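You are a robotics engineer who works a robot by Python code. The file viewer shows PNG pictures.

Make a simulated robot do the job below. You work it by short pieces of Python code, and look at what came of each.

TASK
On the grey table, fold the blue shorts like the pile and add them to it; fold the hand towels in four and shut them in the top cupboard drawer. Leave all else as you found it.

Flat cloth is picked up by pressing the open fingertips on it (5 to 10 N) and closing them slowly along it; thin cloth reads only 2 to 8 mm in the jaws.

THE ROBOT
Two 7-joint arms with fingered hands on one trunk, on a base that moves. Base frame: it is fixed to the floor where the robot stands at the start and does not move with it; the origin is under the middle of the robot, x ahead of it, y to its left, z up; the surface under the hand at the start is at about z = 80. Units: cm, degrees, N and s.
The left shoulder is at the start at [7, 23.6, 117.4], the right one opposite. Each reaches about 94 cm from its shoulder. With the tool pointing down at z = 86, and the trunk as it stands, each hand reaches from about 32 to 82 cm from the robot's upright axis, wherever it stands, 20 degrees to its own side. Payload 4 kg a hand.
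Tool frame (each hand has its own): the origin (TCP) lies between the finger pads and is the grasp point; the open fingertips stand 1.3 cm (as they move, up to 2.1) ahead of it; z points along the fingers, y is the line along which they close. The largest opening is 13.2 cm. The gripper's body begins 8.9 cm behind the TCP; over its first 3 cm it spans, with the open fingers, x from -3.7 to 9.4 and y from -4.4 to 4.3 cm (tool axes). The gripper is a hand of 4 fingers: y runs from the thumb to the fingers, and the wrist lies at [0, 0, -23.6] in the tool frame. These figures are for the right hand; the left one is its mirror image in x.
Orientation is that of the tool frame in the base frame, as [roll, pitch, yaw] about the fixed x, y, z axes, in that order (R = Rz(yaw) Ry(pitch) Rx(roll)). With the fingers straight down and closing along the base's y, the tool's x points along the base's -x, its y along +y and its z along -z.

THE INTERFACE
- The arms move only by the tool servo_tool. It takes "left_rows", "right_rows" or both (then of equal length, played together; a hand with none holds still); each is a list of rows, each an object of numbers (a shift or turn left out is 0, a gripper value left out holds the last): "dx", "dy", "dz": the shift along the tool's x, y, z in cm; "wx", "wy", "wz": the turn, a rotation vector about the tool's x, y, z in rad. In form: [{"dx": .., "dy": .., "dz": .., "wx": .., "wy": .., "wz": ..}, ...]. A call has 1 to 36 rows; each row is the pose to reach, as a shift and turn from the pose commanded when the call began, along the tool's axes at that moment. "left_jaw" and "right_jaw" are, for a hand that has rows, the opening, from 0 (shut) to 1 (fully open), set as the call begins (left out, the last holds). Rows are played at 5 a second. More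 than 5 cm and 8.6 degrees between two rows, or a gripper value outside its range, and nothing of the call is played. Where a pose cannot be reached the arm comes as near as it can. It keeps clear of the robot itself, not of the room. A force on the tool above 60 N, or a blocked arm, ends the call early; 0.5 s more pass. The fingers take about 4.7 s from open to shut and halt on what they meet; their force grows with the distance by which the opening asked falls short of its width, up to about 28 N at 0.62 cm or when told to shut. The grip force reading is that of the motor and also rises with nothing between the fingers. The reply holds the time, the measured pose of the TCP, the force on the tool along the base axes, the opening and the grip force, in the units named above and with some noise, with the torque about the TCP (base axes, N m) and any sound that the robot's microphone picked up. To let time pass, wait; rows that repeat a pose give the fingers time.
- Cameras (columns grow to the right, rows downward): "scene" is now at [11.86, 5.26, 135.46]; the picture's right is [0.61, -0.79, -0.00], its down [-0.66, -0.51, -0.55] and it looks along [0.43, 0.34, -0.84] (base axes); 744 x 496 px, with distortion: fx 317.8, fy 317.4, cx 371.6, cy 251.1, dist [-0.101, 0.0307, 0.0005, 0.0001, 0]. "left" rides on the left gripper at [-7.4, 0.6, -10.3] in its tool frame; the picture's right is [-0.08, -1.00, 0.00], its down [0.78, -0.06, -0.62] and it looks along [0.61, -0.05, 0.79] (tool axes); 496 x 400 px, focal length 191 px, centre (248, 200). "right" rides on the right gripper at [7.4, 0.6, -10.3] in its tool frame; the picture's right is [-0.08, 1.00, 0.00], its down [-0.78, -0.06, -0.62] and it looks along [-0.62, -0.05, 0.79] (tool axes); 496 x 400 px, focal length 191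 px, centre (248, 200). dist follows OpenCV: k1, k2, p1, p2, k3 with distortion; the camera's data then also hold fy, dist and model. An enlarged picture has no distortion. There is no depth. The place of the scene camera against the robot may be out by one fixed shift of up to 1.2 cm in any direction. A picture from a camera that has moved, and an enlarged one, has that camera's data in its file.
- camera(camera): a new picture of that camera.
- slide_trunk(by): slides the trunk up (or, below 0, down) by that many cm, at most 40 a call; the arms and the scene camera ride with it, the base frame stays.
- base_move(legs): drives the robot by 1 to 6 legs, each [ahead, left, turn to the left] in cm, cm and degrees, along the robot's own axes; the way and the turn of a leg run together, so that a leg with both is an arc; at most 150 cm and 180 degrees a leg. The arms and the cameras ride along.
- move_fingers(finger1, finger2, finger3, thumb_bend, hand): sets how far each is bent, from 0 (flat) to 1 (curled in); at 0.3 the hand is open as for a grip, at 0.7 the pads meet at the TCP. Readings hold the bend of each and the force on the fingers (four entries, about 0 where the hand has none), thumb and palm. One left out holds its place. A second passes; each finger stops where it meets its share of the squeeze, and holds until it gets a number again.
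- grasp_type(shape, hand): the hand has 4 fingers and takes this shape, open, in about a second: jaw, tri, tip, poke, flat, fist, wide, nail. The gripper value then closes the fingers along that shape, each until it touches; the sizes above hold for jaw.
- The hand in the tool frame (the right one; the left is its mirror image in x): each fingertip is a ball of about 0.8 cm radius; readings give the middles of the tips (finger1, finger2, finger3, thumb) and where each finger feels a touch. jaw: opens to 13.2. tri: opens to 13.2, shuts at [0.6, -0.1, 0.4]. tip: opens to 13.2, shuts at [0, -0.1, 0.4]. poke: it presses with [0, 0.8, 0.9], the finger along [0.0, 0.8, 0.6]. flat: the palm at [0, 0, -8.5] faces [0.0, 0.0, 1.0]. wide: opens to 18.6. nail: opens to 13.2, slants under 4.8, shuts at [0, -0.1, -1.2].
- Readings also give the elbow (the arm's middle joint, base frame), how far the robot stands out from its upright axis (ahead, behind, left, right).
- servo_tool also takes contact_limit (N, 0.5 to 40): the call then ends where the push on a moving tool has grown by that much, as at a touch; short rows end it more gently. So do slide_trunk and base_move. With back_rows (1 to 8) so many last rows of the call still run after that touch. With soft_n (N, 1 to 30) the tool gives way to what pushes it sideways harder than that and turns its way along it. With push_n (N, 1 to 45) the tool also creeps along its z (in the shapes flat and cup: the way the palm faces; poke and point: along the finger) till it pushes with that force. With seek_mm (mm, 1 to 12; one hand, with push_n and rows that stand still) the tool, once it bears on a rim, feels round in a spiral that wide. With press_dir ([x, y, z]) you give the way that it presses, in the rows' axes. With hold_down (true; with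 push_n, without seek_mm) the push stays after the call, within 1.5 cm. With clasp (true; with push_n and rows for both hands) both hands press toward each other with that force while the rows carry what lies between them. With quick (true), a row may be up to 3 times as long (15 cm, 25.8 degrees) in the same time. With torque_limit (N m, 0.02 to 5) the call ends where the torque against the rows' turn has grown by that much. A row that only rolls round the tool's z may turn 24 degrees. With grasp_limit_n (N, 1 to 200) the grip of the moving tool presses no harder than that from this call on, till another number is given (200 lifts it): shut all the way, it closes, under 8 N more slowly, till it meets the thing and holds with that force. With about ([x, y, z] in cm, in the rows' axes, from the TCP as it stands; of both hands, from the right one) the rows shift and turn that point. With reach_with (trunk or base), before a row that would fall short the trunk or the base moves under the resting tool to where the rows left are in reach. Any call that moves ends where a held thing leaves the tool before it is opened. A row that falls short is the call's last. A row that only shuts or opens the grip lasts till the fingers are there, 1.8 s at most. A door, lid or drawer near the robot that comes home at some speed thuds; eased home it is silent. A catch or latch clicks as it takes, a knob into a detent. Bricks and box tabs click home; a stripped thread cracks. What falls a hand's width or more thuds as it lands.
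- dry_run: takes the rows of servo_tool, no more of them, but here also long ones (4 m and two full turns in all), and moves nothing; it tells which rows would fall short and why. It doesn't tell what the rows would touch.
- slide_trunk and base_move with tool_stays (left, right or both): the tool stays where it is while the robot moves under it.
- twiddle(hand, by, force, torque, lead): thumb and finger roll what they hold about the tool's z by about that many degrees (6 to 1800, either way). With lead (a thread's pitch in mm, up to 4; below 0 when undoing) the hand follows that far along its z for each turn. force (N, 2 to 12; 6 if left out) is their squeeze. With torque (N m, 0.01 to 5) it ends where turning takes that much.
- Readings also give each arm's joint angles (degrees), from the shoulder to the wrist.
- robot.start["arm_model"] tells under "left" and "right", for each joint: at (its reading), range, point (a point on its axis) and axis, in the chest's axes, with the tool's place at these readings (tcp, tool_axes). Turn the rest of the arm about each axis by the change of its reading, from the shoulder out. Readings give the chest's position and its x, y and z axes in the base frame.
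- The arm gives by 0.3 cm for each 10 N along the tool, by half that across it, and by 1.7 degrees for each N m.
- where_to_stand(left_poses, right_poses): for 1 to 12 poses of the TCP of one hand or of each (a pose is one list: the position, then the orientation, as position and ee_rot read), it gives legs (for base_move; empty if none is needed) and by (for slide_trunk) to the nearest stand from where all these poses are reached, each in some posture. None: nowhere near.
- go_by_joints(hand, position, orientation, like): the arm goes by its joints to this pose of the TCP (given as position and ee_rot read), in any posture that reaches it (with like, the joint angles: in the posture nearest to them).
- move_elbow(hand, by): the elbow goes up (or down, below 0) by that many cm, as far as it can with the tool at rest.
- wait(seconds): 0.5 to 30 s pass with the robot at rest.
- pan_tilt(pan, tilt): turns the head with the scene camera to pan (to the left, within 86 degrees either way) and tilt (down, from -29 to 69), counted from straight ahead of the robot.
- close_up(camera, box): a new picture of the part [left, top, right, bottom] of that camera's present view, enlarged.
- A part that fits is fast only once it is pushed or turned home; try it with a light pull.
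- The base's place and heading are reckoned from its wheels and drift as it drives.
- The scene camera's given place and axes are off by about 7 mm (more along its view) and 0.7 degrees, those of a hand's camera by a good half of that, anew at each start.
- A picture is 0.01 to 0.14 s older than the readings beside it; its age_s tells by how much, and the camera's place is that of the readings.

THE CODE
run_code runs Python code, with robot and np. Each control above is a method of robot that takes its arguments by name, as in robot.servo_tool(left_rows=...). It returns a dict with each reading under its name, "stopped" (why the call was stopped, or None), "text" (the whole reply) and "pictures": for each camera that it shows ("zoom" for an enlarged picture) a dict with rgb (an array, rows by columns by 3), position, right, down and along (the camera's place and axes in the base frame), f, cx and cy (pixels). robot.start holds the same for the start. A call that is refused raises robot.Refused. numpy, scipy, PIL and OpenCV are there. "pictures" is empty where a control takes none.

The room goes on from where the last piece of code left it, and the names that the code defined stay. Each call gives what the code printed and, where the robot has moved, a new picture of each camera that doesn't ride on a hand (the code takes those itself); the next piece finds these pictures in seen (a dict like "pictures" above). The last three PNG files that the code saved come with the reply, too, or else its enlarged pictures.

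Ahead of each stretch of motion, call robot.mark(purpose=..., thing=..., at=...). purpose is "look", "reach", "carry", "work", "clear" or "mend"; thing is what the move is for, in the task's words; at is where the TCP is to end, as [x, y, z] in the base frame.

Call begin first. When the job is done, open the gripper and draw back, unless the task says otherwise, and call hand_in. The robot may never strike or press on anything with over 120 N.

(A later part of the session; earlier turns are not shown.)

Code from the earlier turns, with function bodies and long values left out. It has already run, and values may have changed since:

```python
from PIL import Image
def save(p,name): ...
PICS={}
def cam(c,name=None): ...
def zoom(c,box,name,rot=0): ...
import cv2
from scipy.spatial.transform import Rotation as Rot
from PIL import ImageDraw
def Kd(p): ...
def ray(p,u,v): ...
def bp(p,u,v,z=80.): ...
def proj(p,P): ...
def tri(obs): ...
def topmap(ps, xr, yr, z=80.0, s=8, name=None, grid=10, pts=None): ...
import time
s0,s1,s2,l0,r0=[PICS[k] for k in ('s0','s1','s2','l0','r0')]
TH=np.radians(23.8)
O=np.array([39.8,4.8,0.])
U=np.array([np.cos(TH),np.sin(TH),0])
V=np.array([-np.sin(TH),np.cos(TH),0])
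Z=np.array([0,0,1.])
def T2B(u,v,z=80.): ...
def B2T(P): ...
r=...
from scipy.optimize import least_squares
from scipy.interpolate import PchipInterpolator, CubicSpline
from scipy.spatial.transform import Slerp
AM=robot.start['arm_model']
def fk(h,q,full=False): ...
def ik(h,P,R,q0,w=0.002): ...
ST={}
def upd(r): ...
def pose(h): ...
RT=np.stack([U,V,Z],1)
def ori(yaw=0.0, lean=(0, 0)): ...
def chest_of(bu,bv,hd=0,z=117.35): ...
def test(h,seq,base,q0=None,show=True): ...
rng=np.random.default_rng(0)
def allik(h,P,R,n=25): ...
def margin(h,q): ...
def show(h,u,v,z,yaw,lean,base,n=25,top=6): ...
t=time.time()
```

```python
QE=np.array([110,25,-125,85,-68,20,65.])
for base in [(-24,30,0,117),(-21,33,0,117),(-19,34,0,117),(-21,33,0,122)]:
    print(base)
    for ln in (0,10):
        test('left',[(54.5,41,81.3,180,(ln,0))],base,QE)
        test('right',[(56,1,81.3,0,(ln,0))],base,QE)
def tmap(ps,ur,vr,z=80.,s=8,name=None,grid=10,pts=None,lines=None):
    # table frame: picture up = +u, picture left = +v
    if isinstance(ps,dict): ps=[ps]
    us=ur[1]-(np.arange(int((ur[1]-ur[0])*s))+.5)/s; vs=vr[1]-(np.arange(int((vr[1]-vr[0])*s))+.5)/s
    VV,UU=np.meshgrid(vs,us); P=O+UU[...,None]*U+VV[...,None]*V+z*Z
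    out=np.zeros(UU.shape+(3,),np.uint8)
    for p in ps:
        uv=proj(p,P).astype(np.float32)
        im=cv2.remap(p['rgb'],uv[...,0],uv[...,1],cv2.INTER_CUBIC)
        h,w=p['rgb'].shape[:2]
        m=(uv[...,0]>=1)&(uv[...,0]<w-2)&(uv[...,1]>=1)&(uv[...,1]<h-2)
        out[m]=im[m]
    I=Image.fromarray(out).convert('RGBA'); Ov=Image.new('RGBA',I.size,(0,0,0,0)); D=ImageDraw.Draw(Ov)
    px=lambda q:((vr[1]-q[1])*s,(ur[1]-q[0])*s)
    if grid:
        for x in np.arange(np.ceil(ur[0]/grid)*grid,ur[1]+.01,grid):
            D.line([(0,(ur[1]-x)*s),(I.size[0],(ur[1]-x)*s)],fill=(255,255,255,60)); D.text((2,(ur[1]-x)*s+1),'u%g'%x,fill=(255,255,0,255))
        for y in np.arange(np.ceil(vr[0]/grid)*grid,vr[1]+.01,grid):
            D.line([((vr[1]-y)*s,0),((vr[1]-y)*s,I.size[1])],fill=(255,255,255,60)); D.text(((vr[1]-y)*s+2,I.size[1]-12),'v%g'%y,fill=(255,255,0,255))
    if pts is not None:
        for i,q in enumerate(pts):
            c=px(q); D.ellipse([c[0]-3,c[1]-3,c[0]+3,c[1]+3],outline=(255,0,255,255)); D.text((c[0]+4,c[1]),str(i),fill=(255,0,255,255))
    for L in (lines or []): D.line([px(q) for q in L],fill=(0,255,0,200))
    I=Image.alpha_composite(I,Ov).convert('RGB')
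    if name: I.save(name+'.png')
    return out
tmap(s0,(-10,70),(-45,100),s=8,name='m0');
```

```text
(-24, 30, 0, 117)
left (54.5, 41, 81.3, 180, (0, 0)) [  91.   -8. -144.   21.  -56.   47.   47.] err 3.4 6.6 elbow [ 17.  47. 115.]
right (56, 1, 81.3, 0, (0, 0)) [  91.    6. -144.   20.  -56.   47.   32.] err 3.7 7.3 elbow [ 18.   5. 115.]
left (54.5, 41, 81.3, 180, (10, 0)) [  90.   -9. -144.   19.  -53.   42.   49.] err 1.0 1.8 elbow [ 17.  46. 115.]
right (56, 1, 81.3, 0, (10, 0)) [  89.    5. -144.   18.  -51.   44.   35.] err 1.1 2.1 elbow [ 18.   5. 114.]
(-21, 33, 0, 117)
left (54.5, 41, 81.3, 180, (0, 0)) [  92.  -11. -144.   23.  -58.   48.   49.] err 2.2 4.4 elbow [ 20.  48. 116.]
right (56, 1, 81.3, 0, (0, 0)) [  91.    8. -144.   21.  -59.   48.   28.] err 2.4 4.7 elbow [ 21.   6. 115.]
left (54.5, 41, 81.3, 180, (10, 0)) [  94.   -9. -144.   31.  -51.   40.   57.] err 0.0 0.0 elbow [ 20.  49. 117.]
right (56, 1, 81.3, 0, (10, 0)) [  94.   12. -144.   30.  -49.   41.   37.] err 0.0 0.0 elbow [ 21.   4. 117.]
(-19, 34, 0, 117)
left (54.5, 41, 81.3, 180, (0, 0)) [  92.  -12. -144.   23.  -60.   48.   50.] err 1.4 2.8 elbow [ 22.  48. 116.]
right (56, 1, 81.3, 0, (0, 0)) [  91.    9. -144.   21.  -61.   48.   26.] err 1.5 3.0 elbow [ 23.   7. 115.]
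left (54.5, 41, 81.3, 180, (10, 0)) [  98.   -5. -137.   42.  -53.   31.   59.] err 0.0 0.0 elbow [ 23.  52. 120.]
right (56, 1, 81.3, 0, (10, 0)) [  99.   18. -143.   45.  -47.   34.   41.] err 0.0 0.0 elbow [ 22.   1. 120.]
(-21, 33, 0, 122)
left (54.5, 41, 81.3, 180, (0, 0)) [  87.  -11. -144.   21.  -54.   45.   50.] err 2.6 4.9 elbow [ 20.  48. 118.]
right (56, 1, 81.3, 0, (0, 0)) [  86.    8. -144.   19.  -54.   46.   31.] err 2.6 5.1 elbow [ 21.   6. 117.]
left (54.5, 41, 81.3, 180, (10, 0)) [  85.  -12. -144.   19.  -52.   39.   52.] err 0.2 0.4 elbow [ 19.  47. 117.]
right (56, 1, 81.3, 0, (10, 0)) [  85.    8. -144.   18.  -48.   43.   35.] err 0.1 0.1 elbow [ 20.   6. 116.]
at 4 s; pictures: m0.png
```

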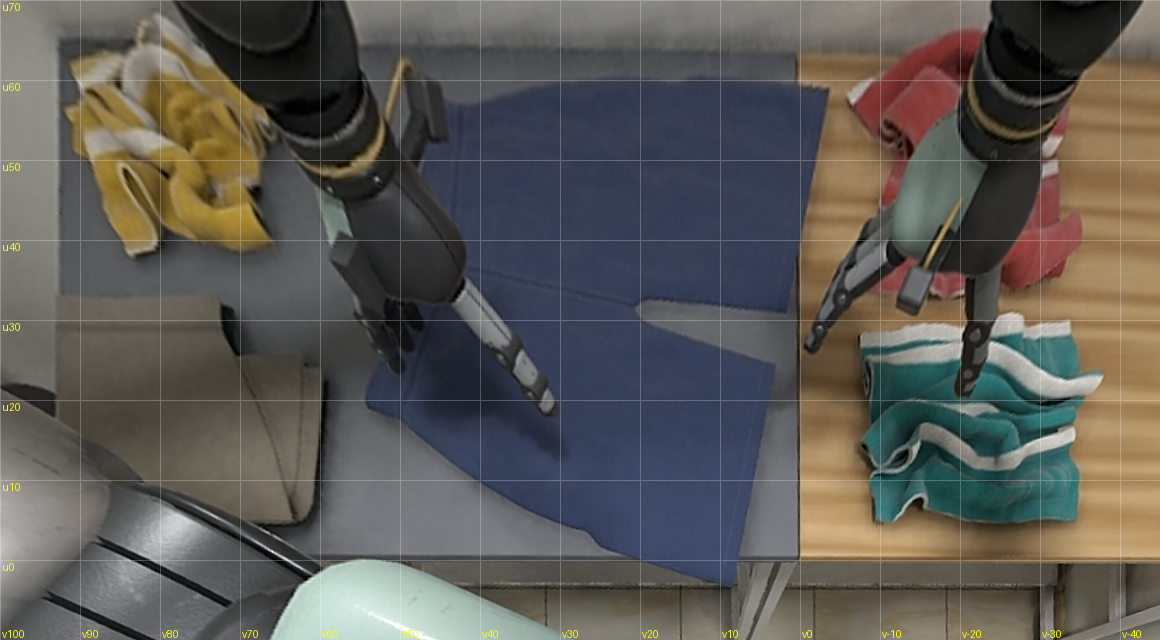

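```python
def base_now():
    x,y,hd=ST['robot x, y, heading']; t=B2T([x,y,0]); return t[0],t[1],hd-np.degrees(TH)
def legs_to(path):
    u,v,hd=base_now(); L=[]
    for (u2,v2,h2) in path:
        dth=np.radians(h2-hd); mid=np.radians(hd)+dth/2
        d=np.array([u2-u,v2-v]); c,s=np.cos(mid),np.sin(mid)
        k=1 if abs(dth)<1e-6 else (dth/2)/np.sin(dth/2)
        L.append([float(k*(c*d[0]+s*d[1])),float(k*(-s*d[0]+c*d[1])),float(h2-hd)]); u,v,hd=u2,v2,h2
    return L
def brief(r=None):
    s='t %.1f base %s'%(ST['clock'],np.round(base_now(),1))+' chest z %.1f'%ST['chest position'][2]
    if r is not None and r.get('stopped'): s+=' STOPPED: %s'%r['stopped']
    print(s)
    for h in('left','right'):
        P,R=pose(h); Rt=RT.T@R
        print(' ',h,B2T(P).round(1),'z',Rt[:,2].round(2),'y',Rt[:,1].round(2),'w',ST[h+'_width'],'gf',ST[h+'_gripper_force'],'F',(RT.T@np.array(ST[h+'_force'])).round(1),'q',np.round(ST[h+'_joint angles']).astype(int))
    if r is not None:
        known=set(robot.start.keys())
        for k,v in r.items():
            if k not in known: print('   ',k,':',v)
def drive(path,**kw):
    r=upd(robot.base_move(legs=legs_to(path),**kw)); brief(r); return r
upd(robot.pan_tilt(pan=12,tilt=55))
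print(base_now(),legs_to([(-32,35,0),(-20,35,0)]))
robot.mark(purpose='reach',thing='blue shorts',at=T2B(36,39,93.8).tolist())
r=drive([(-32,35,0),(-20,35,0)])
print(r['text'])
cam('left','l1'); cam('right','r1');
```

```text
(np.float64(-38.52489653901224), np.float64(11.625147167171818), np.float64(-23.900000000000002)) [[1.5547904212255739, 24.395806541744598, 23.900000000000002], [12.0, 0.0, 0.0]]
t 9.7 base [-19.5  34.8  -0.6] chest z 117.3
  left [18.1 74.3 92.8] z [-0.01 -0.01 -1.  ] y [ 0.01  1.   -0.01] w 13.17 gf 0.1 F [-0.6  0.2  0.1] q [ -15  116   14  130  -71   17 -131]
  right [36.3 38.7 93.8] z [ 0.01  0.   -1.  ] y [-0.  1.  0.] w 13.2 gf 0.1 F [-0.2  0.1  0.1] q [ 116   -2 -116   77  -69   30   79]
clock: 9.7
left_position: [26.38, 80.11, 92.76]
left_ee_rot: [-179.5, -0.3, -156.8]
left_force: [-0.6, -0.1, 0.1]
left_ft_torque: [0.01, -0.09, 0.01]
left_width: 13.17
left_gripper_force: 0.1
left_shape: jaw
left_bend: [0.3, 0.3, 0.3, 0.3]
left_finger forces: [0.0, 0.1, 0.0, 0.0, 0.0, 0.0]
left_fingertips: [[-2.26, 7.39, 0.46], [-0.01, 7.43, 0.5], [2.25, 7.4, 0.49], [0.0, -7.62, 0.36]]
left_joint angles: [-15.2, 115.9, 13.6, 129.9, -70.9, 17.2, -131.0]
left_elbow: [-1.2, 84.39, 131.78]
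right_position: [57.42, 54.84, 93.81]
right_ee_rot: [179.8, 0.3, -156.2]
right_force: [-0.2, 0.0, 0.1]
right_ft_torque: [0.0, -0.04, -0.01]
right_width: 13.2
right_gripper_force: 0.1
right_shape: jaw
right_bend: [0.3, 0.3, 0.3, 0.3]
right_finger forces: [0.1, 0.1, 0.0, 0.1, 0.1, 0.0]
right_fingertips: [[2.3, 7.42, 0.52], [0.06, 7.37, 0.44], [-2.29, 7.37, 0.5], [0.0, -7.48, 0.49]]
right_joint angles: [115.8, -1.5, -116.0, 77.4, -69.1, 30.5, 78.6]
right_elbow: [51.11, 26.19, 131.2]
trunk travel left (down, up): [-65.3, 28.7]
robot x, y, heading: [7.89, 28.73, 23.2]
stands out: [61.0, 29.0, 63.0, 30.0]
chest position: [7.93, 29.13, 117.34]
chest axes: [[0.9164, 0.4001, -0.0032], [-0.4002, 0.9164, -0.0019], [0.0022, 0.003, 1.0]]
head pan, tilt: [12.1, 54.9]
at 10 s; pictures: scene, l1.png, r1.png
```

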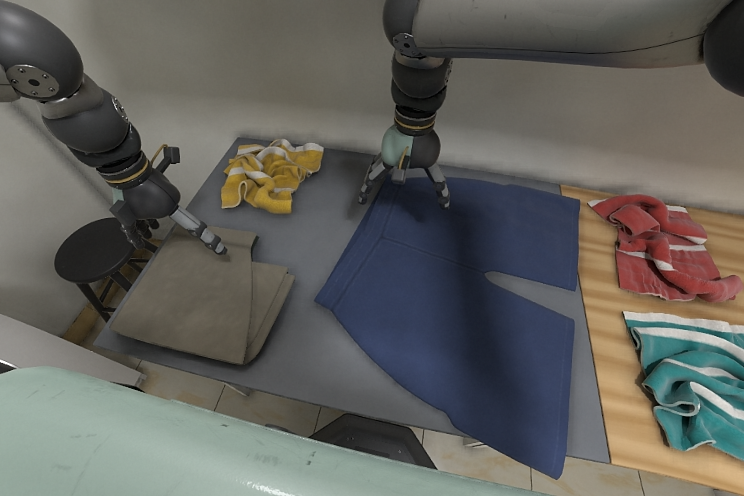

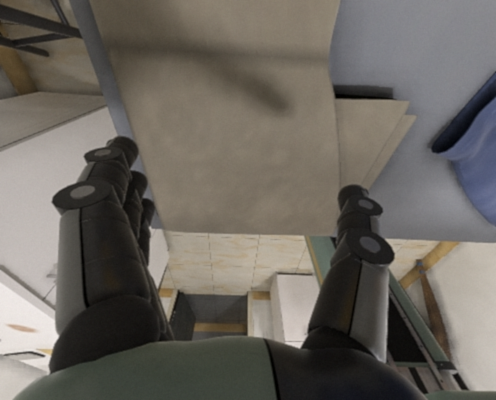

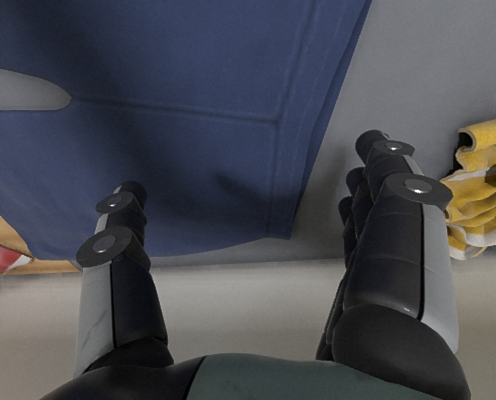

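```python
PICS['s3']=seen['scene']
zp=zoom('scene',[90,200,340,390],'z1')
zs=robot.close_up(camera='scene',box=[290,150,610,496])['pictures']['zoom']; PICS['zs']=zs
tmap([PICS['s3'],zp,zs],(-10,70),(-20,100),s=10,name='m0')
zoom('left',[290,20,496,220],'z2',180);
```

```text
at 10 s; pictures: z1.png, m0.png, z2.png
```

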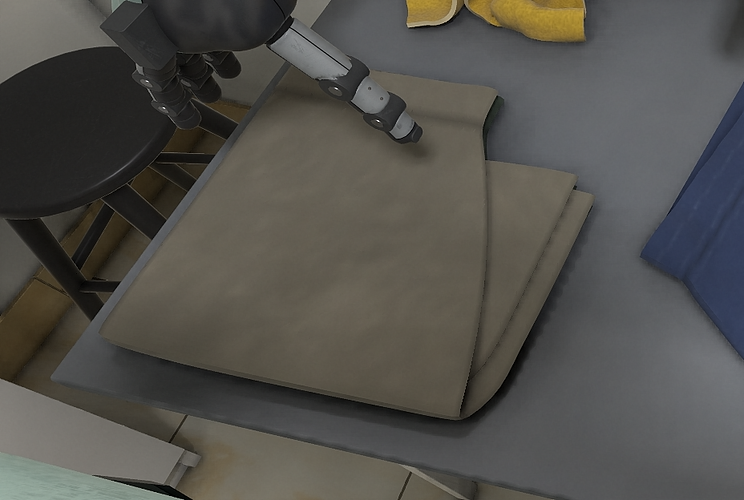

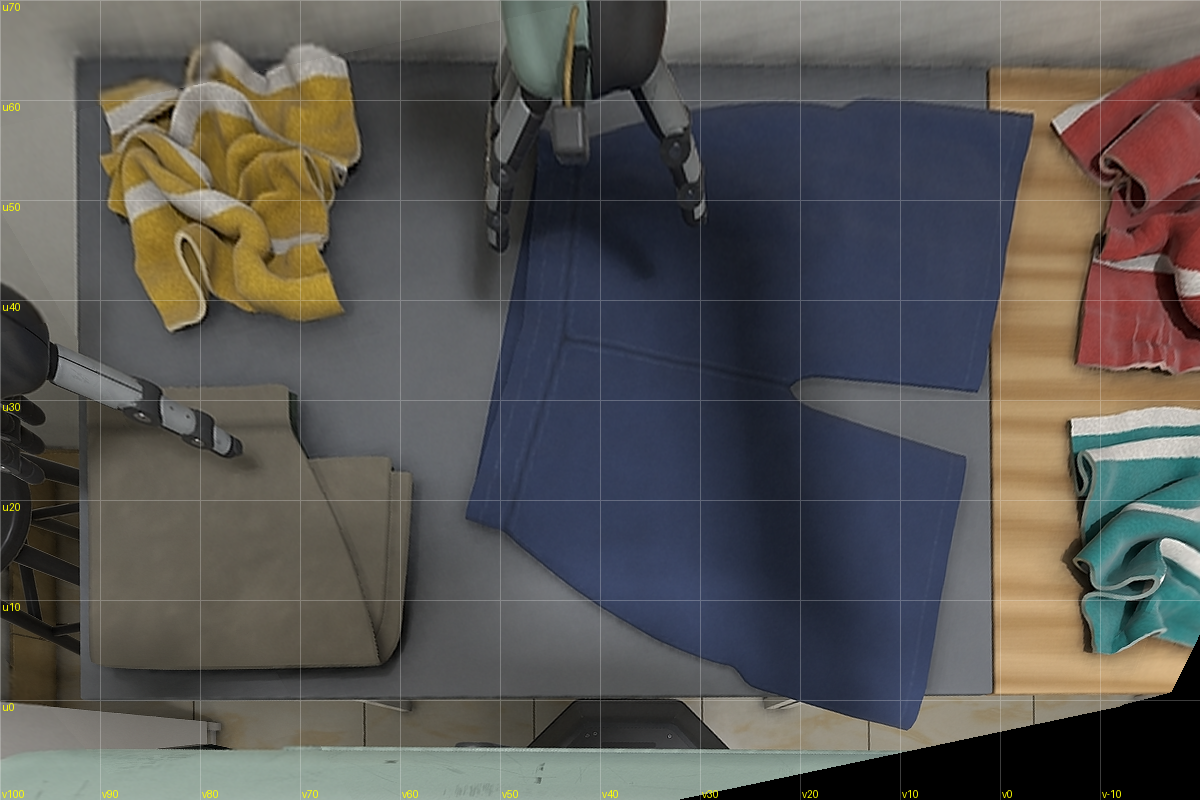

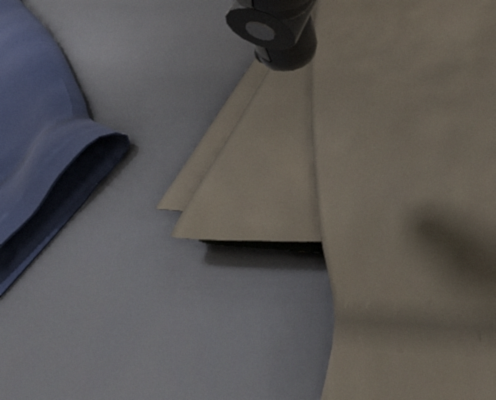

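```python
l1,r1,s3=PICS['l1'],PICS['r1'],PICS['s3']; z2=PICS['z2']; z1=PICS['z1']
def f180(p,u,v): h,w=p['rgb'].shape[:2]; return (p,w-1-u,h-1-v)
for n,o in dict(hem_up=[(z1,576,175),f180(z2,174,237)],hem_low=[(z1,593,195),f180(z2,159,208)],waist=[(z1,641,256),f180(z2,128,138)],
   foldL=[(z1,101,335),(l1,152,231)],crotch=[(s3,484,274),(r1,72,99)],seam=[(s3,382,238),(r1,278,122)]).items():
    X,e=tri(o); print(n,B2T(X).round(1),np.round(e,2))
print('far waist',B2T(bp(r1,291,238,80.5)).round(1))
for z in (82,83,84): print(z,[B2T(bp(z1,u,v,z)).round(1)[:2] for u,v in [(496,88),(101,335),(461,414),(576,175),(593,195)]])
tmap([r1],(25,70),(0,70),z=80.4,s=12,name='m1');
```

```text
hem_up [22.6 59.5 83.2] [0.15 0.15]
hem_low [21.3 57.7 82.8] [0.16 0.16]
waist [17.5 52.7 81.8] [0.18 0.18]
foldL [ 3.1 87.6 83.1] [0.07 0.07]
crotch [31.1 20.7 81. ] [0.75 0.75]
seam [36.4 43.  79.2] [0.46 0.46]
far waist [57.1 45.2 80.5]
82 [array([30.2, 70.2]), array([ 3.3, 88.6]), array([ 3.5, 61. ]), array([23.1, 60.1]), array([21.6, 58.1])]
83 [array([29.5, 69.6]), array([ 3.2, 87.6]), array([ 3.4, 60.5]), array([22.6, 59.7]), array([21.1, 57.7])]
84 [array([28.8, 69. ]), array([ 3. , 86.6]), array([ 3.2, 60.1]), array([22. , 59.3]), array([20.6, 57.3])]
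at 10 s; pictures: m1.png
```

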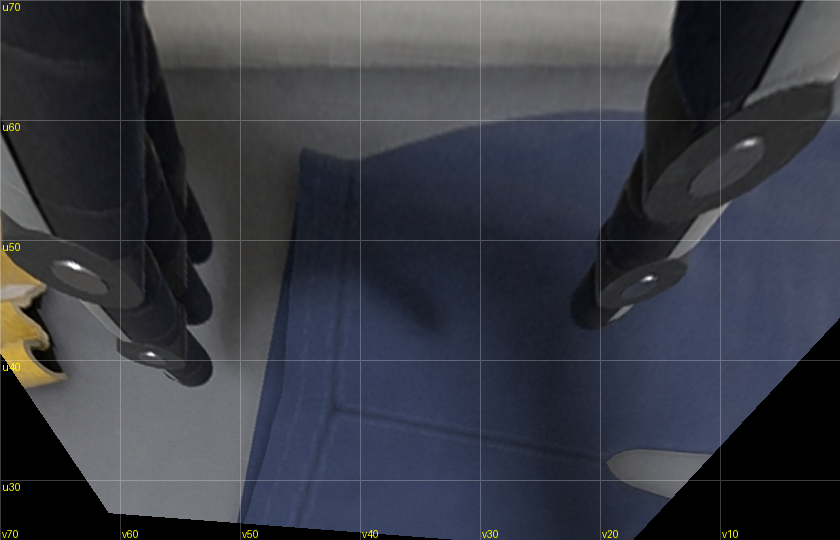

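```python
def path_rows(h,wps,n,ease=True,start=None):
    P0,R0=pose(h) if start is None else start
    Ps=[P0]+[T2B(*w[0]) for w in wps]; Rs=[R0]
    for w in wps: Rs.append(Rs[-1] if len(w)<2 or w[1] is None else w[1])
    seg=[max(np.linalg.norm(Ps[i+1]-Ps[i]),np.degrees(Rot.from_matrix(Rs[i+1]@Rs[i].T).magnitude())*0.55,1e-3) for i in range(len(Ps)-1)]
    return Ps,Rs,np.array(seg)
def make_rows(wl=None,wr=None,step=3.2,n=None,ease=True,starts={}):
    H={h:path_rows(h,w,0,start=starts.get(h)) for h,w in(('left',wl),('right',wr)) if w}
    same=len({len(v[2]) for v in H.values()})==1
    if same: 
        sg=np.max([v[2] for v in H.values()],0); S={h:sg for h in H}
    else: S={h:H[h][2] for h in H}
    L=max(s.sum() for s in S.values())
    N=n or int(max(2,np.ceil(L/step)+ (2 if ease else 0)))
    while True:
        if ease and N>=5:
            w=np.ones(N); w[0]=w[-1]=.4; w[1]=w[-2]=.8
        else: w=np.ones(N)
        tt=np.cumsum(w)/w.sum(); out={}; ok=True
        for h,(Ps,Rs,_) in H.items():
            s=np.r_[0,np.cumsum(S[h])]; s/=s[-1]
            PP=PchipInterpolator(s,np.array(Ps),axis=0)(tt) if len(s)>2 else Ps[0]+tt[:,None]*(Ps[1]-Ps[0])
            RR=Slerp(s,Rot.from_matrix(np.array(Rs)))(np.clip(tt,0,1)).as_matrix()
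            rows=[];pp,rp=Ps[0],Rs[0]
            for P,R in zip(PP,RR):
                if np.linalg.norm(P-pp)>4.85 or np.degrees(Rot.from_matrix(R@rp.T).magnitude())>8.3: ok=False
                pp,rp=P,R
                d=Rs[0].T@(P-Ps[0]); wv=Rot.from_matrix(Rs[0].T@R).as_rotvec()
                rows.append(dict(dx=float(d[0]),dy=float(d[1]),dz=float(d[2]),wx=float(wv[0]),wy=float(wv[1]),wz=float(wv[2])))
            out[h+'_rows']=rows
        if ok: return out
        N+=1
def move(wl=None,wr=None,lj=None,rj=None,step=3.2,n=None,ease=True,hold=0,dry=False,quiet=False,**kw):
    a=make_rows(wl,wr,step,n,ease)
    N=len(next(iter(a.values())))
    if N+hold>36:
        a=make_rows(wl,wr,step,36-hold,ease); N=len(next(iter(a.values())))
        assert N+hold<=36,'too long %d'%N
    for k in a: a[k]=a[k]+[a[k][-1]]*hold
    if dry:
        r=robot.dry_run(**a); print('dry',N,r['text']); return r
    if lj is not None: a['left_jaw']=lj
    if rj is not None: a['right_jaw']=rj
    r=upd(robot.servo_tool(**a,**kw))
    if not quiet or r.get('stopped'): brief(r)
    extra=[l for l in r['text'].split('\n') if l.split(':')[0] not in robot.start]
    if extra: print('   |',' | '.join(extra))
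    return r
def mark(p,t,at): robot.mark(purpose=p,thing=t,at=[round(float(x),1) for x in T2B(*at)])
YW=-12.5
for ln in (0,5,8):
    move(wr=[((50,8,90),ori(YW,(ln,0))),((56.5,3,81.3),None)],dry=True)
b=base_now()+(117.3,)
q1=test('left',[(38,50,94,180+YW,(5,0))],b,QE)
c,Rc=chest_of(*b); q0=np.array(ST['left_joint angles'])
for a in np.linspace(0,1,9):
    P,R,pts=fk('left',q0+a*(q1-q0),True); print(B2T(c+Rc@P).round(0),(RT.T@Rc@R)[:,2].round(2),'elbow',B2T(c+Rc@pts[3]).round(0),'wrist',B2T(c+Rc@pts[5]).round(0))
```

```text
dry 17 right hand would fall short: row 15, 16, 17 (row 15: joint 3 at its end (1 is at the shoulder); short by 3.3 cm and 0.0 degrees; another posture of the arm reaches the last pose; with reach_with the robot looks for a place from which the rows are in reach)
right fingertips at the last pose, as now bent (base frame): [[86.5, 37.0, 80.8], [88.8, 37.4, 80.8], [91.0, 37.9, 80.8], [91.7, 22.8, 80.9]]
dry 17 right hand would fall short: row 16, 17 (row 16: joint 3 at its end (1 is at the shoulder); short by 0.8 cm and 0.0 degrees; another posture of the arm reaches the last pose; with reach_with the robot looks for a place from which the rows are in reach)
right fingertips at the last pose, as now bent (base frame): [[86.6, 37.0, 80.8], [88.8, 37.5, 81.0], [91.1, 37.9, 81.2], [91.7, 22.9, 80.8]]
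dry 17 every row is in reach
right fingertips at the last pose, as now bent (base frame): [[86.6, 37.0, 80.7], [88.8, 37.5, 81.1], [91.1, 37.9, 81.4], [91.8, 22.9, 80.7]]
left (38, 50, 94, 167.5, (5, 0)) [ 120.   27. -121.   97.  -68.   20.   56.] err 0.0 0.0 elbow [ 17.  71. 132.]
[18. 74. 93.] [ 0. -0. -1.] elbow [ -5.  89. 132.] wrist [ 18.  74. 117.]
[19. 74. 91.] [ 0.06 -0.18 -0.98] elbow [ -9.  92. 126.] wrist [ 18.  79. 115.]
[21. 71. 89.] [ 0.1  -0.37 -0.92] elbow [ -9.  93. 119.] wrist [ 18.  80. 111.]
[23. 65. 87.] [ 0.08 -0.53 -0.85] elbow [ -6.  92. 114.] wrist [ 21.  78. 107.]
[26. 57. 87.] [ 0.02 -0.61 -0.79] elbow [ -0.  90. 111.] wrist [ 26.  72. 105.]
[28. 50. 87.] [-0.07 -0.6  -0.8 ] elbow [  7.  87. 111.] wrist [ 30.  65. 106.]
[30. 46. 88.] [-0.11 -0.49 -0.87] elbow [ 13.  82. 116.] wrist [ 32.  58. 109.]
[33. 46. 90.] [-0.07 -0.28 -0.96] elbow [ 17.  77. 123.] wrist [ 34.  52. 112.]
[38. 50. 94.] [ 0.09 -0.   -1.  ] elbow [ 17.  71. 132.] wrist [ 36.  50. 118.]
at 10 s; pictures: scene
```

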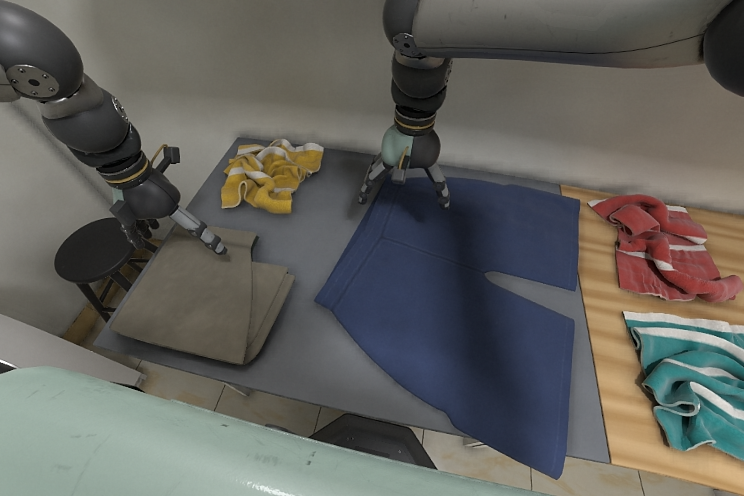

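```python
def eul(R): return [float(x) for x in Rot.from_matrix(R).as_euler('xyz',degrees=True)]
def simj(h,q1,n=9):
    b=base_now()+(ST['chest position'][2],); c,Rc=chest_of(*b); q0=np.array(ST[h+'_joint angles'])
    for a in np.linspace(0,1,n):
        P,R,pts=fk(h,q0+a*(q1-q0),True); print(B2T(c+Rc@P).round(0),(RT.T@Rc@R)[:,2].round(2),'elbow',B2T(c+Rc@pts[3]).round(0),'wrist',B2T(c+Rc@pts[5]).round(0))
mark('reach','blue shorts',(56.5,3,81.5))
move(wl=[((20,70,99),ori(0))],wr=[((55.5,3.2,85.5),ori(YW,(7,0)))],lj=0.5,rj=0.5)
b=base_now()+(ST['chest position'][2],)
q1=test('left',[(44,44,95,180+YW,(5,0))],b,QE)
simj('left',q1)
```

```text
t 13.7 base [-19.6  34.8  -0.6] chest z 117.4
  left [19.9 69.9 99. ] z [ 0. -0. -1.] y [ 0.  1. -0.] w 6.6 gf 0.1 F [-0.6  0.2  0.2] q [ -16  125   24  130  -70   28 -123]
  right [55.4  3.1 85.6] z [ 0.12 -0.   -0.99] y [0.21 0.98 0.02] w 6.63 gf 0.0 F [-0.1  0.2  0. ] q [  98   13 -134   30  -64   37   38]
    left joints allow a turn about the tool's z of : [50.0, -290.0]
    right joints allow a turn about the tool's z of : [140.0, -220.0]
   | left joints allow a turn about the tool's z of: [50.0, -290.0] | right joints allow a turn about the tool's z of: [140.0, -220.0]
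left (44, 44, 95, 167.5, (5, 0)) [ 117.   12. -123.   77.  -68.   27.   52.] err 0.0 0.0 elbow [ 19.  62. 132.]
[20. 69. 99.] [ 0.01 -0.   -1.  ] elbow [ -3.  86. 137.] wrist [ 20.  69. 123.]
[22. 73. 98.] [ 0.1  -0.23 -0.97] elbow [ -9.  90. 130.] wrist [ 19.  78. 121.]
[23. 72. 95.] [ 0.16 -0.45 -0.88] elbow [-10.  93. 122.] wrist [ 20.  83. 116.]
[27. 67. 91.] [ 0.14 -0.64 -0.76] elbow [ -6.  92. 114.] wrist [ 23.  82. 109.]
[30. 58. 89.] [ 0.03 -0.74 -0.67] elbow [  1.  89. 110.] wrist [ 29.  75. 105.]
[32. 48. 89.] [-0.1  -0.73 -0.68] elbow [  9.  84. 110.] wrist [ 34.  66. 105.]
[34. 42. 89.] [-0.19 -0.59 -0.79] elbow [ 16.  78. 115.] wrist [ 38.  56. 107.]
[37. 41. 90.] [-0.13 -0.33 -0.93] elbow [ 20.  70. 123.] wrist [ 40.  48. 112.]
[44. 44. 95.] [ 0.09 -0.   -1.  ] elbow [ 19.  62. 132.] wrist [ 42.  44. 119.]
at 14 s; pictures: scene
```

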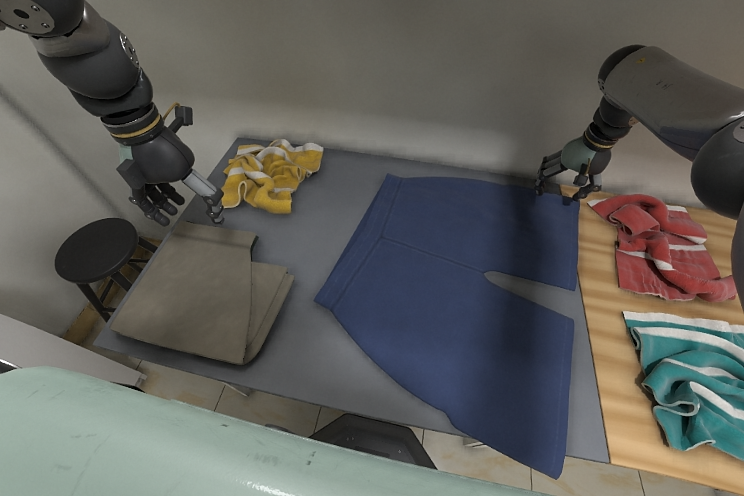

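```python
mark('reach','blue shorts',(54.3,39.5,81.5))
r=upd(robot.go_by_joints(hand='left',position=T2B(44,44,95).tolist(),orientation=eul(ori(180+YW,(5,0))),like=[float(x) for x in q1])); brief(r)
move(wl=[((53.8,39.7,85.5),ori(180+YW,(4,0)))])
pl=cam('left','l2'); pr=cam('right','r2')
tmap([pl],(40,66),(25,55),z=80.4,s=20,name='m0',grid=5)
tmap([pr],(40,66),(-12,18),z=80.4,s=20,name='m1',grid=5)
A=np.hstack([np.array(Image.open('m0.png')),np.array(Image.open('m1.png'))]); Image.fromarray(A).save('m2.png')
import os
for f in('m0.png','m1.png'): os.remove(f)
```

```text
t 19.9 base [-19.6  34.8  -0.6] chest z 117.3
  left [44. 44. 95.] z [ 0.08  0.   -1.  ] y [-0.22 -0.98 -0.02] w 6.6 gf 0.2 F [-0.6 -0.2  0.1] q [ 116   12 -120   76  -70   26   51]
  right [55.5  3.  85.5] z [ 0.12 -0.   -0.99] y [0.21 0.98 0.02] w 6.63 gf 0.0 F [-0.1  0.1  0.2] q [  98   13 -134   31  -64   37   38]
t 22.4 base [-19.6  34.8  -0.6] chest z 117.3
  left [53.1 40.  86.3] z [ 0.08  0.   -1.  ] y [-0.21 -0.98 -0.02] w 6.6 gf 0.1 F [-0.5 -0.1  0.6] q [  98  -14 -143   26  -62   48   39]
  right [55.5  3.  85.5] z [ 0.12 -0.   -0.99] y [0.21 0.98 0.02] w 6.63 gf 0.0 F [-0.1  0.   0.1] q [  98   13 -134   31  -64   37   38]
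    left hand out of reach, approached as far as the arm can : row 7 (row 7: joint 3 at its end (1 is at the shoulder); short by 1.1 cm and 0.0 degrees)
    left joints allow a turn about the tool's z of : [220.0, -140.0]
   | left hand out of reach, approached as far as the arm can: row 7 (row 7: joint 3 at its end (1 is at the shoulder); short by 1.1 cm and 0.0 degrees) | left joints allow a turn about the tool's z of: [220.0, -140.0]
at 22 s; pictures: scene, l2.png, r2.png, m2.png
```

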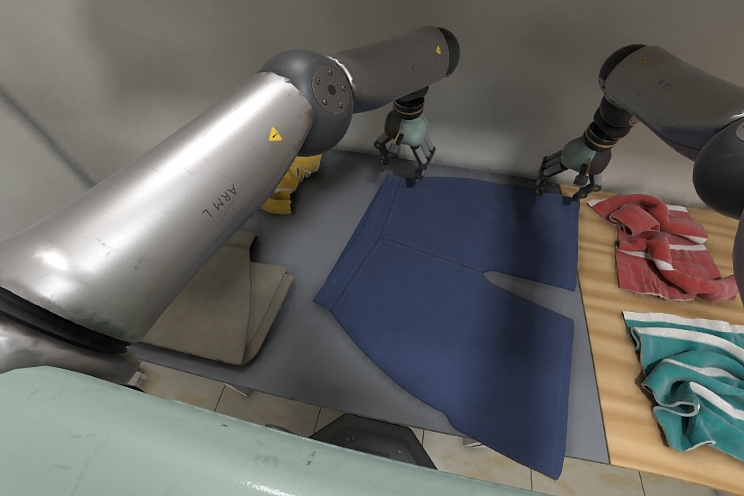

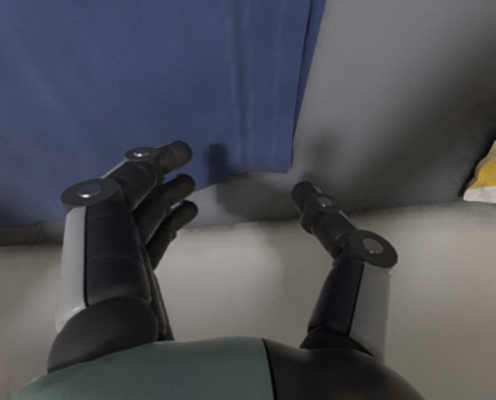

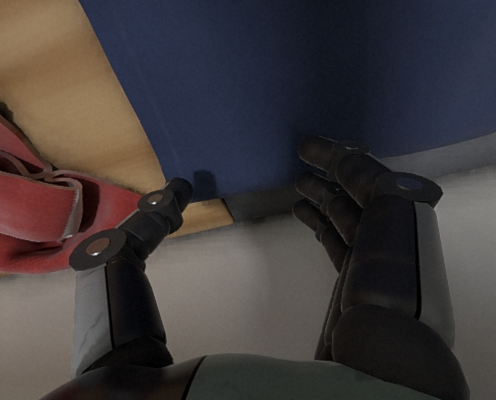

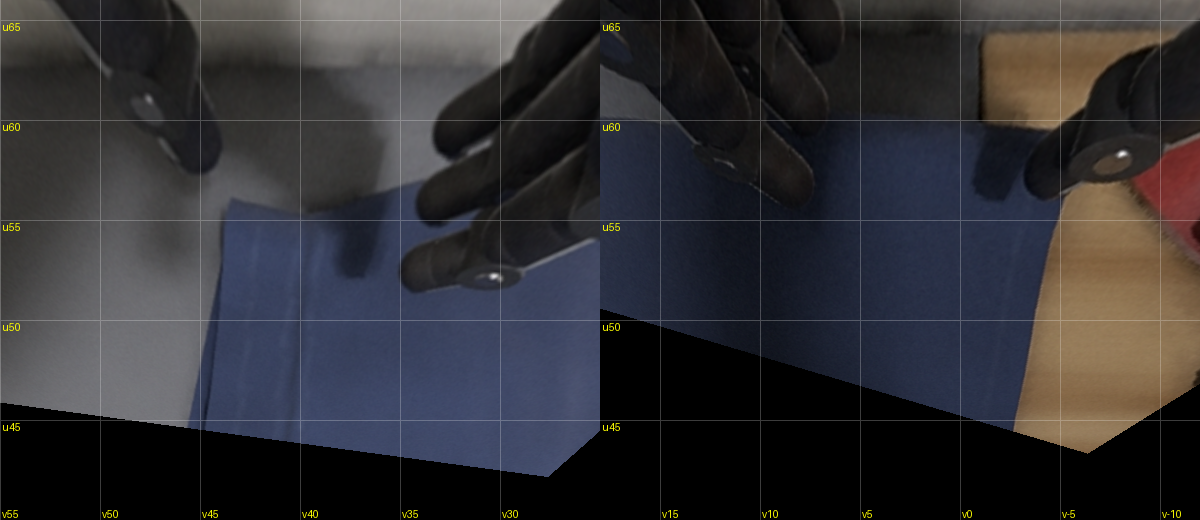

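```python
def still(n): return [dict(dx=0,dy=0,dz=0)]*n
move(wl=[((52.5,38.4,83.6),ori(180+YW,(7,0)))],wr=[((56.2,2.0,83.6),ori(YW,(8,0)))],n=4)
r=upd(robot.servo_tool(left_rows=still(6),right_rows=still(6),push_n=7)); brief(r)
for h in('left','right'): print(ST[h+'_fingertips'],ST[h+'_finger forces'])
cam('left','l2'); cam('right','r2');
```

```text
t 24.2 base [-19.6  34.8  -0.6] chest z 117.3
  left [52.4 38.4 83.5] z [ 0.12 -0.   -0.99] y [-0.22 -0.97 -0.02] w 6.6 gf 0.0 F [-0.6 -0.2  0.4] q [  97  -10 -130   34  -64   32   39]
  right [56.1  2.  83.6] z [ 0.14  0.   -0.99] y [0.22 0.98 0.03] w 6.63 gf 0.0 F [-0.1  0.   0.2] q [  95   12 -136   26  -61   39   38]
    left joints allow a turn about the tool's z of : [230.0, -140.0]
    right joints allow a turn about the tool's z of : [140.0, -220.0]
   | left joints allow a turn about the tool's z of: [230.0, -140.0] | right joints allow a turn about the tool's z of: [140.0, -220.0]
t 25.8 base [-19.6  34.8  -0.6] chest z 117.3
  left [52.6 38.4 82. ] z [ 0.12 -0.   -0.99] y [-0.22 -0.97 -0.02] w 6.6 gf 0.1 F [-0.8 -0.2  0.4] q [  95  -11 -132   31  -63   33   39]
  right [56.4  2.1 81.9] z [ 0.14  0.   -0.99] y [0.22 0.98 0.03] w 6.63 gf 0.0 F [-0.2 -0.   0.1] q [  92   11 -139   23  -58   42   40]
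    left_mean force : [-0.25, -0.3, 0.29]
    right_mean force : [-0.06, 0.14, 0.17]
    left joints allow a turn about the tool's z of : [220.0, -140.0]
    right joints allow a turn about the tool's z of : [130.0, -220.0]
[[-2.33, 3.95, 0.5], [0.03, 4.09, 0.5], [2.3, 4.08, 0.49], [0.05, -4.3, 0.44]] [0.0, 0.0, 0.0, 0.1, 0.0, 0.0]
[[2.27, 4.08, 0.5], [0.02, 4.13, 0.58], [-2.34, 4.07, 0.53], [-0.01, -4.35, 0.47]] [0.1, 0.0, 0.1, 0.0, 0.0, 0.0]
at 26 s; pictures: scene, l2.png, r2.png
```

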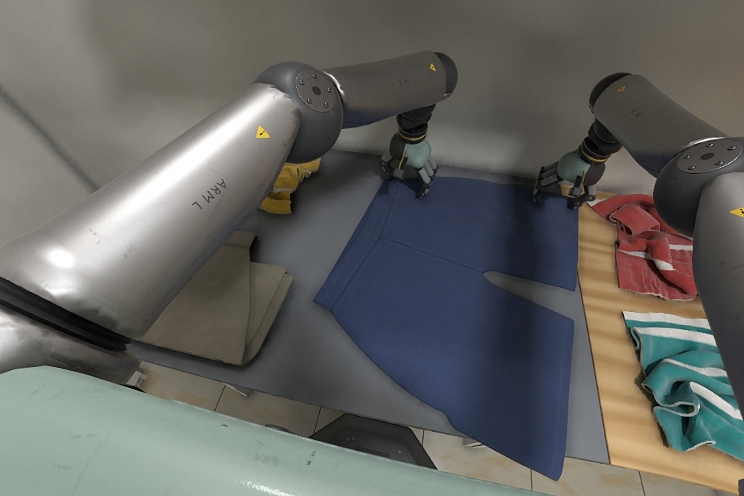

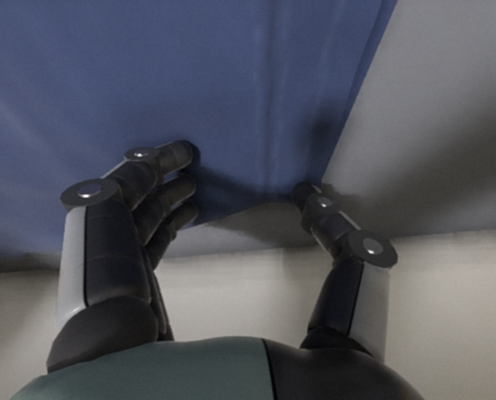

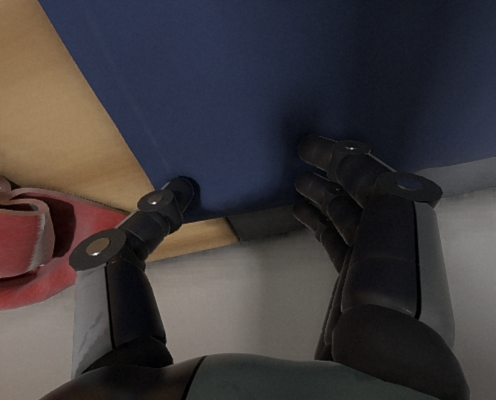

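```python
r=upd(robot.servo_tool(left_rows=still(7),right_rows=still(7),push_n=7)); brief(r)
for h in('left','right'): print(ST[h+'_fingertips'],ST[h+'_finger forces'])
print(r['text'][-900:])
cam('left','l2'); cam('right','r2');
```

```text
t 27.7 base [-19.5  34.8  -0.6] chest z 117.3
  left [52.6 38.4 81.8] z [ 0.12 -0.02 -0.99] y [-0.22 -0.97 -0.01] w 6.6 gf 0.0 F [-0.4 -0.2  7.6] q [  94  -12 -133   29  -62   35   38]
  right [56.4  2.  81.5] z [ 0.14  0.01 -0.99] y [0.21 0.98 0.04] w 6.57 gf 0.2 F [-0.4 -1.2  7.2] q [  91   10 -141   22  -57   43   41]
    left_mean force : [-1.0, -0.61, 6.26]
    right_mean force : [-0.3, -0.66, 5.18]
    left joints allow a turn about the tool's z of : [220.0, -140.0]
    right joints allow a turn about the tool's z of : [130.0, -220.0]
[[-2.33, 4.11, 0.6], [0.03, 4.09, 0.5], [2.3, 4.08, 0.49], [0.05, -4.3, 0.44]] [0.0, 0.0, 0.1, 0.0, 0.1, 0.0]
[[2.27, 4.08, 0.5], [0.02, 4.13, 0.58], [-2.34, 4.07, 0.53], [0.01, -4.34, 0.28]] [0.0, 0.0, 0.0, 0.0, 0.0, 0.0]
, 81.52]
right_ee_rot: [177.9, 7.7, -168.9]
right_force: [0.1, -1.3, 7.2]
right_mean force: [-0.3, -0.66, 5.18]
right_ft_torque: [-0.02, 0.06, 0.0]
right_width: 6.57
right_gripper_force: 0.2
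right_shape: jaw
right_bend: [0.5, 0.5, 0.5, 0.5]
right_finger forces: [0.0, 0.0, 0.0, 0.0, 0.0, 0.0]
right_fingertips: [[2.27, 4.08, 0.5], [0.02, 4.13, 0.58], [-2.34, 4.07, 0.53], [0.01, -4.34, 0.28]]
right_joint angles: [91.2, 10.3, -140.7, 21.7, -56.7, 43.3, 40.6]
right_elbow: [56.91, 20.0, 115.7]
left joints allow a turn about the tool's z of: [220.0, -140.0]
right joints allow a turn about the tool's z of: [130.0, -220.0]
trunk travel left (down, up): [-65.3, 28.7]
robot x, y, heading: [7.89, 28.72, 23.2]
stands out: [80.0, 29.0, 30.0, 40.0]
chest position: [8.05, 28.86, 117.35]
chest axes: [[0.9164, 0.4002, -0.0032], [-0.4002, 0.9164, 0.0008], [0.0032, 0.0005, 1.0]]
head pan, tilt: [12.1, 54.9]
at 28 s; pictures: scene, l2.png, r2.png
```

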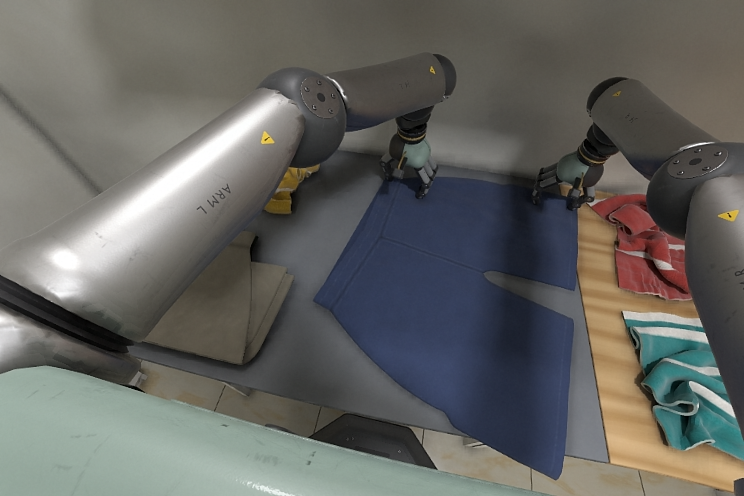

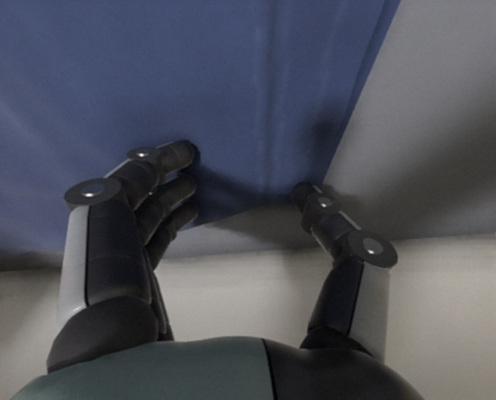

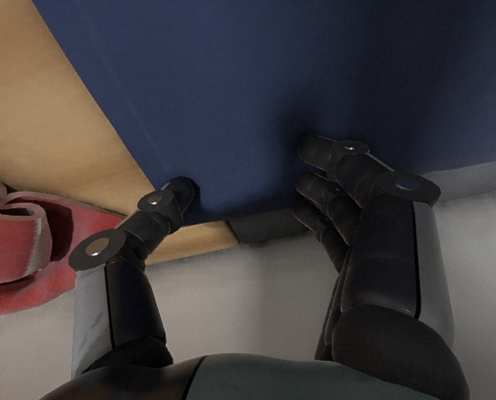

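```python
def pinch_rows(shift,w,extra=4):
    n=int(np.ceil(w/2.8*5)); return [dict(dy=float(shift*min(1,(i+1)/n))) for i in range(n+extra)]
r=upd(robot.servo_tool(left_rows=pinch_rows(2.3,6.6),right_rows=pinch_rows(2.3,6.6),left_jaw=0,right_jaw=0,push_n=7)); brief(r)
for h in('left','right'): print(ST[h+'_fingertips'],ST[h+'_finger forces'])
def hz(h,name,box=[150,110,350,270]):
    p=robot.close_up(camera=h,box=box)['pictures']['zoom']; PICS[name]=p; return p['rgb'][::-1,::-1]
def both(name='hh',box=[130,90,370,283]):
    Image.fromarray(np.hstack([hz('left','hl',box),hz('right','hr',box)])).save(name+'.png')
both()
```

```text
t 31.4 base [-19.5  34.8  -0.6] chest z 117.3
  left [52.1 36.3 81.7] z [ 0.12 -0.   -0.99] y [-0.22 -0.98 -0.02] w 0.0 gf 28.2 F [-0.9  2.1  5.5] q [  93  -15 -135   27  -62   36   40]
  right [56.9  4.3 81.5] z [ 0.14  0.   -0.99] y [0.22 0.98 0.03] w 0.07 gf 27.8 F [-1.2 -0.5  5. ] q [  91    7 -143   20  -55   46   44]
    left_mean force : [-0.81, -1.28, 6.38]
    right_mean force : [-0.73, 0.47, 6.56]
    left joints allow a turn about the tool's z of : [230.0, -140.0]
    right joints allow a turn about the tool's z of : [130.0, -220.0]
[[-2.34, 0.14, 0.03], [0.0, 1.22, 0.65], [2.27, -1.06, -0.08], [0.04, 0.22, 0.07]] [0.2, 0.1, 0.1, 0.0, 0.0, 0.0]
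[[2.26, 0.22, 0.02], [-0.04, 0.54, 0.76], [-2.37, -0.88, 0.02], [0.02, -1.06, 0.17]] [0.0, 0.1, 0.1, 0.0, 0.0, 0.1]
at 33 s; pictures: scene, hh.png
```

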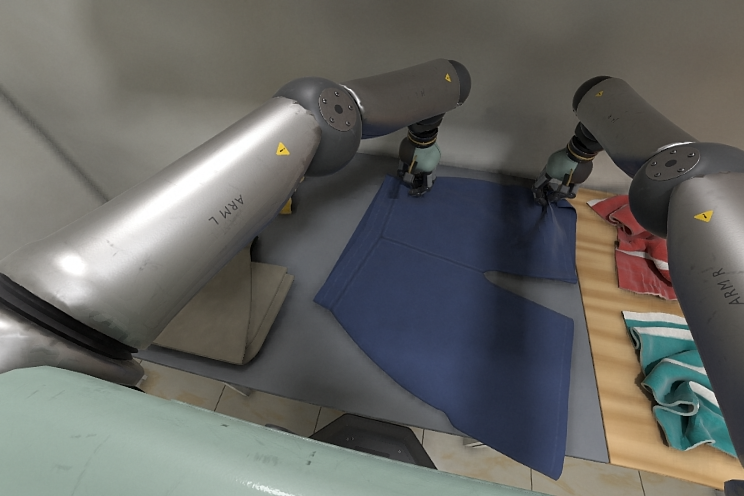

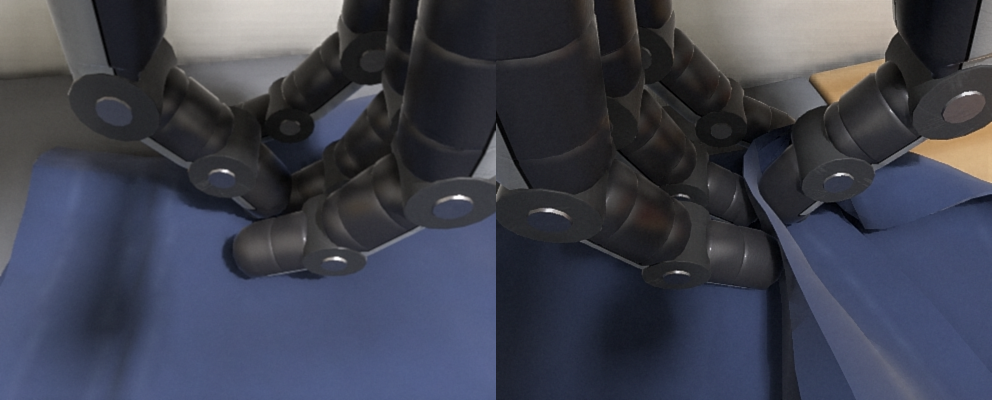

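```python
mark('mend','blue shorts',(52.5,38.2,81.6))
move(wl=[((52.3,38.2,83.2),ori(180+YW,(6,0)))],n=3,lj=0.3)
r=upd(robot.grasp_type(shape='tip',hand='left')); brief(r); print(ST['left_fingertips'])
move(wl=[((52.4,38.0,82.3),ori(180+YW,(6,0)))],n=3,hold=9,lj=0.52)
print(ST['left_fingertips'])
r=upd(robot.servo_tool(left_rows=still(8),push_n=9)); brief(r); print(ST['left_fingertips'])
both()
```

```text
t 35.8 base [-19.6  34.8  -0.6] chest z 117.3
  left [52.3 38.1 82.9] z [ 0.1   0.   -0.99] y [-0.21 -0.98 -0.03] w 3.83 gf 0.0 F [-0.7 -0.   0.3] q [  94  -14 -136   27  -64   38   39]
  right [56.9  4.3 81.5] z [ 0.14  0.   -0.99] y [0.22 0.98 0.03] w 0.07 gf 28.2 F [-2.5 -0.1  6. ] q [  91    7 -143   20  -56   46   44]
    left joints allow a turn about the tool's z of : [220.0, -140.0]
   | left joints allow a turn about the tool's z of: [220.0, -140.0]
t 36.7 base [-19.6  34.8  -0.6] chest z 117.3
  left [52.3 38.1 82.9] z [ 0.1   0.   -0.99] y [-0.21 -0.98 -0.03] w 13.17 gf 0.1 F [-0.8 -0.3  0.3] q [  94  -14 -136   27  -64   38   39]
  right [56.9  4.3 81.5] z [ 0.14  0.   -0.99] y [0.22 0.98 0.03] w 0.07 gf 28.2 F [-2.1 -0.1  5.5] q [  91    7 -143   20  -56   46   44]
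[[-2.22, 10.01, -0.95], [-0.05, 7.27, 0.59], [2.25, 9.98, -0.94], [-0.06, -7.03, 0.45]]
t 39.3 base [-19.6  34.8  -0.6] chest z 117.3
  left [52.4 37.9 82.3] z [ 0.1  -0.   -0.99] y [-0.21 -0.98 -0.02] w 6.86 gf 0.1 F [-0.3 -0.4  0.2] q [  94  -14 -136   27  -63   38   39]
  right [56.9  4.3 81.5] z [ 0.14  0.01 -0.99] y [0.21 0.98 0.04] w 0.07 gf 28.4 F [-2.2 -0.2  5.7] q [  91    7 -143   20  -56   46   44]
    left_mean force : [-0.19, -0.4, 0.21]
    right_mean force : [-1.87, -1.0, 5.65]
    left joints allow a turn about the tool's z of : [220.0, -140.0]
   | left_mean force: [-0.19, -0.4, 0.21] | right_mean force: [-1.87, -1.0, 5.65] | left joints allow a turn about the tool's z of: [220.0, -140.0]
[[-2.2, 10.35, -1.13], [-0.03, 4.2, 0.58], [2.29, 10.21, -1.27], [0.09, -4.39, 0.36]]
t 41.1 base [-19.5  34.8  -0.6] chest z 117.4
  left [52.5 37.9 81.5] z [ 0.1  -0.01 -0.99] y [-0.22 -0.98 -0.01] w 6.83 gf 0.1 F [-3.9  1.6 10.6] q [  92  -14 -138   25  -61   40   39]
  right [56.9  4.3 81.5] z [ 0.14  0.01 -0.99] y [0.21 0.98 0.04] w 0.07 gf 28.5 F [-0.1 -0.3  4. ] q [  91    7 -143   20  -55   46   44]
    left_mean force : [-2.8, -0.58, 5.7]
    right_mean force : [-0.7, -0.53, 4.68]
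    left joints allow a turn about the tool's z of : [220.0, -140.0]
[[-2.2, 10.35, -1.13], [-0.03, 4.2, 0.58], [2.34, 10.08, -1.07], [0.09, -4.39, 0.36]]
at 41 s; pictures: scene, hh.png
```

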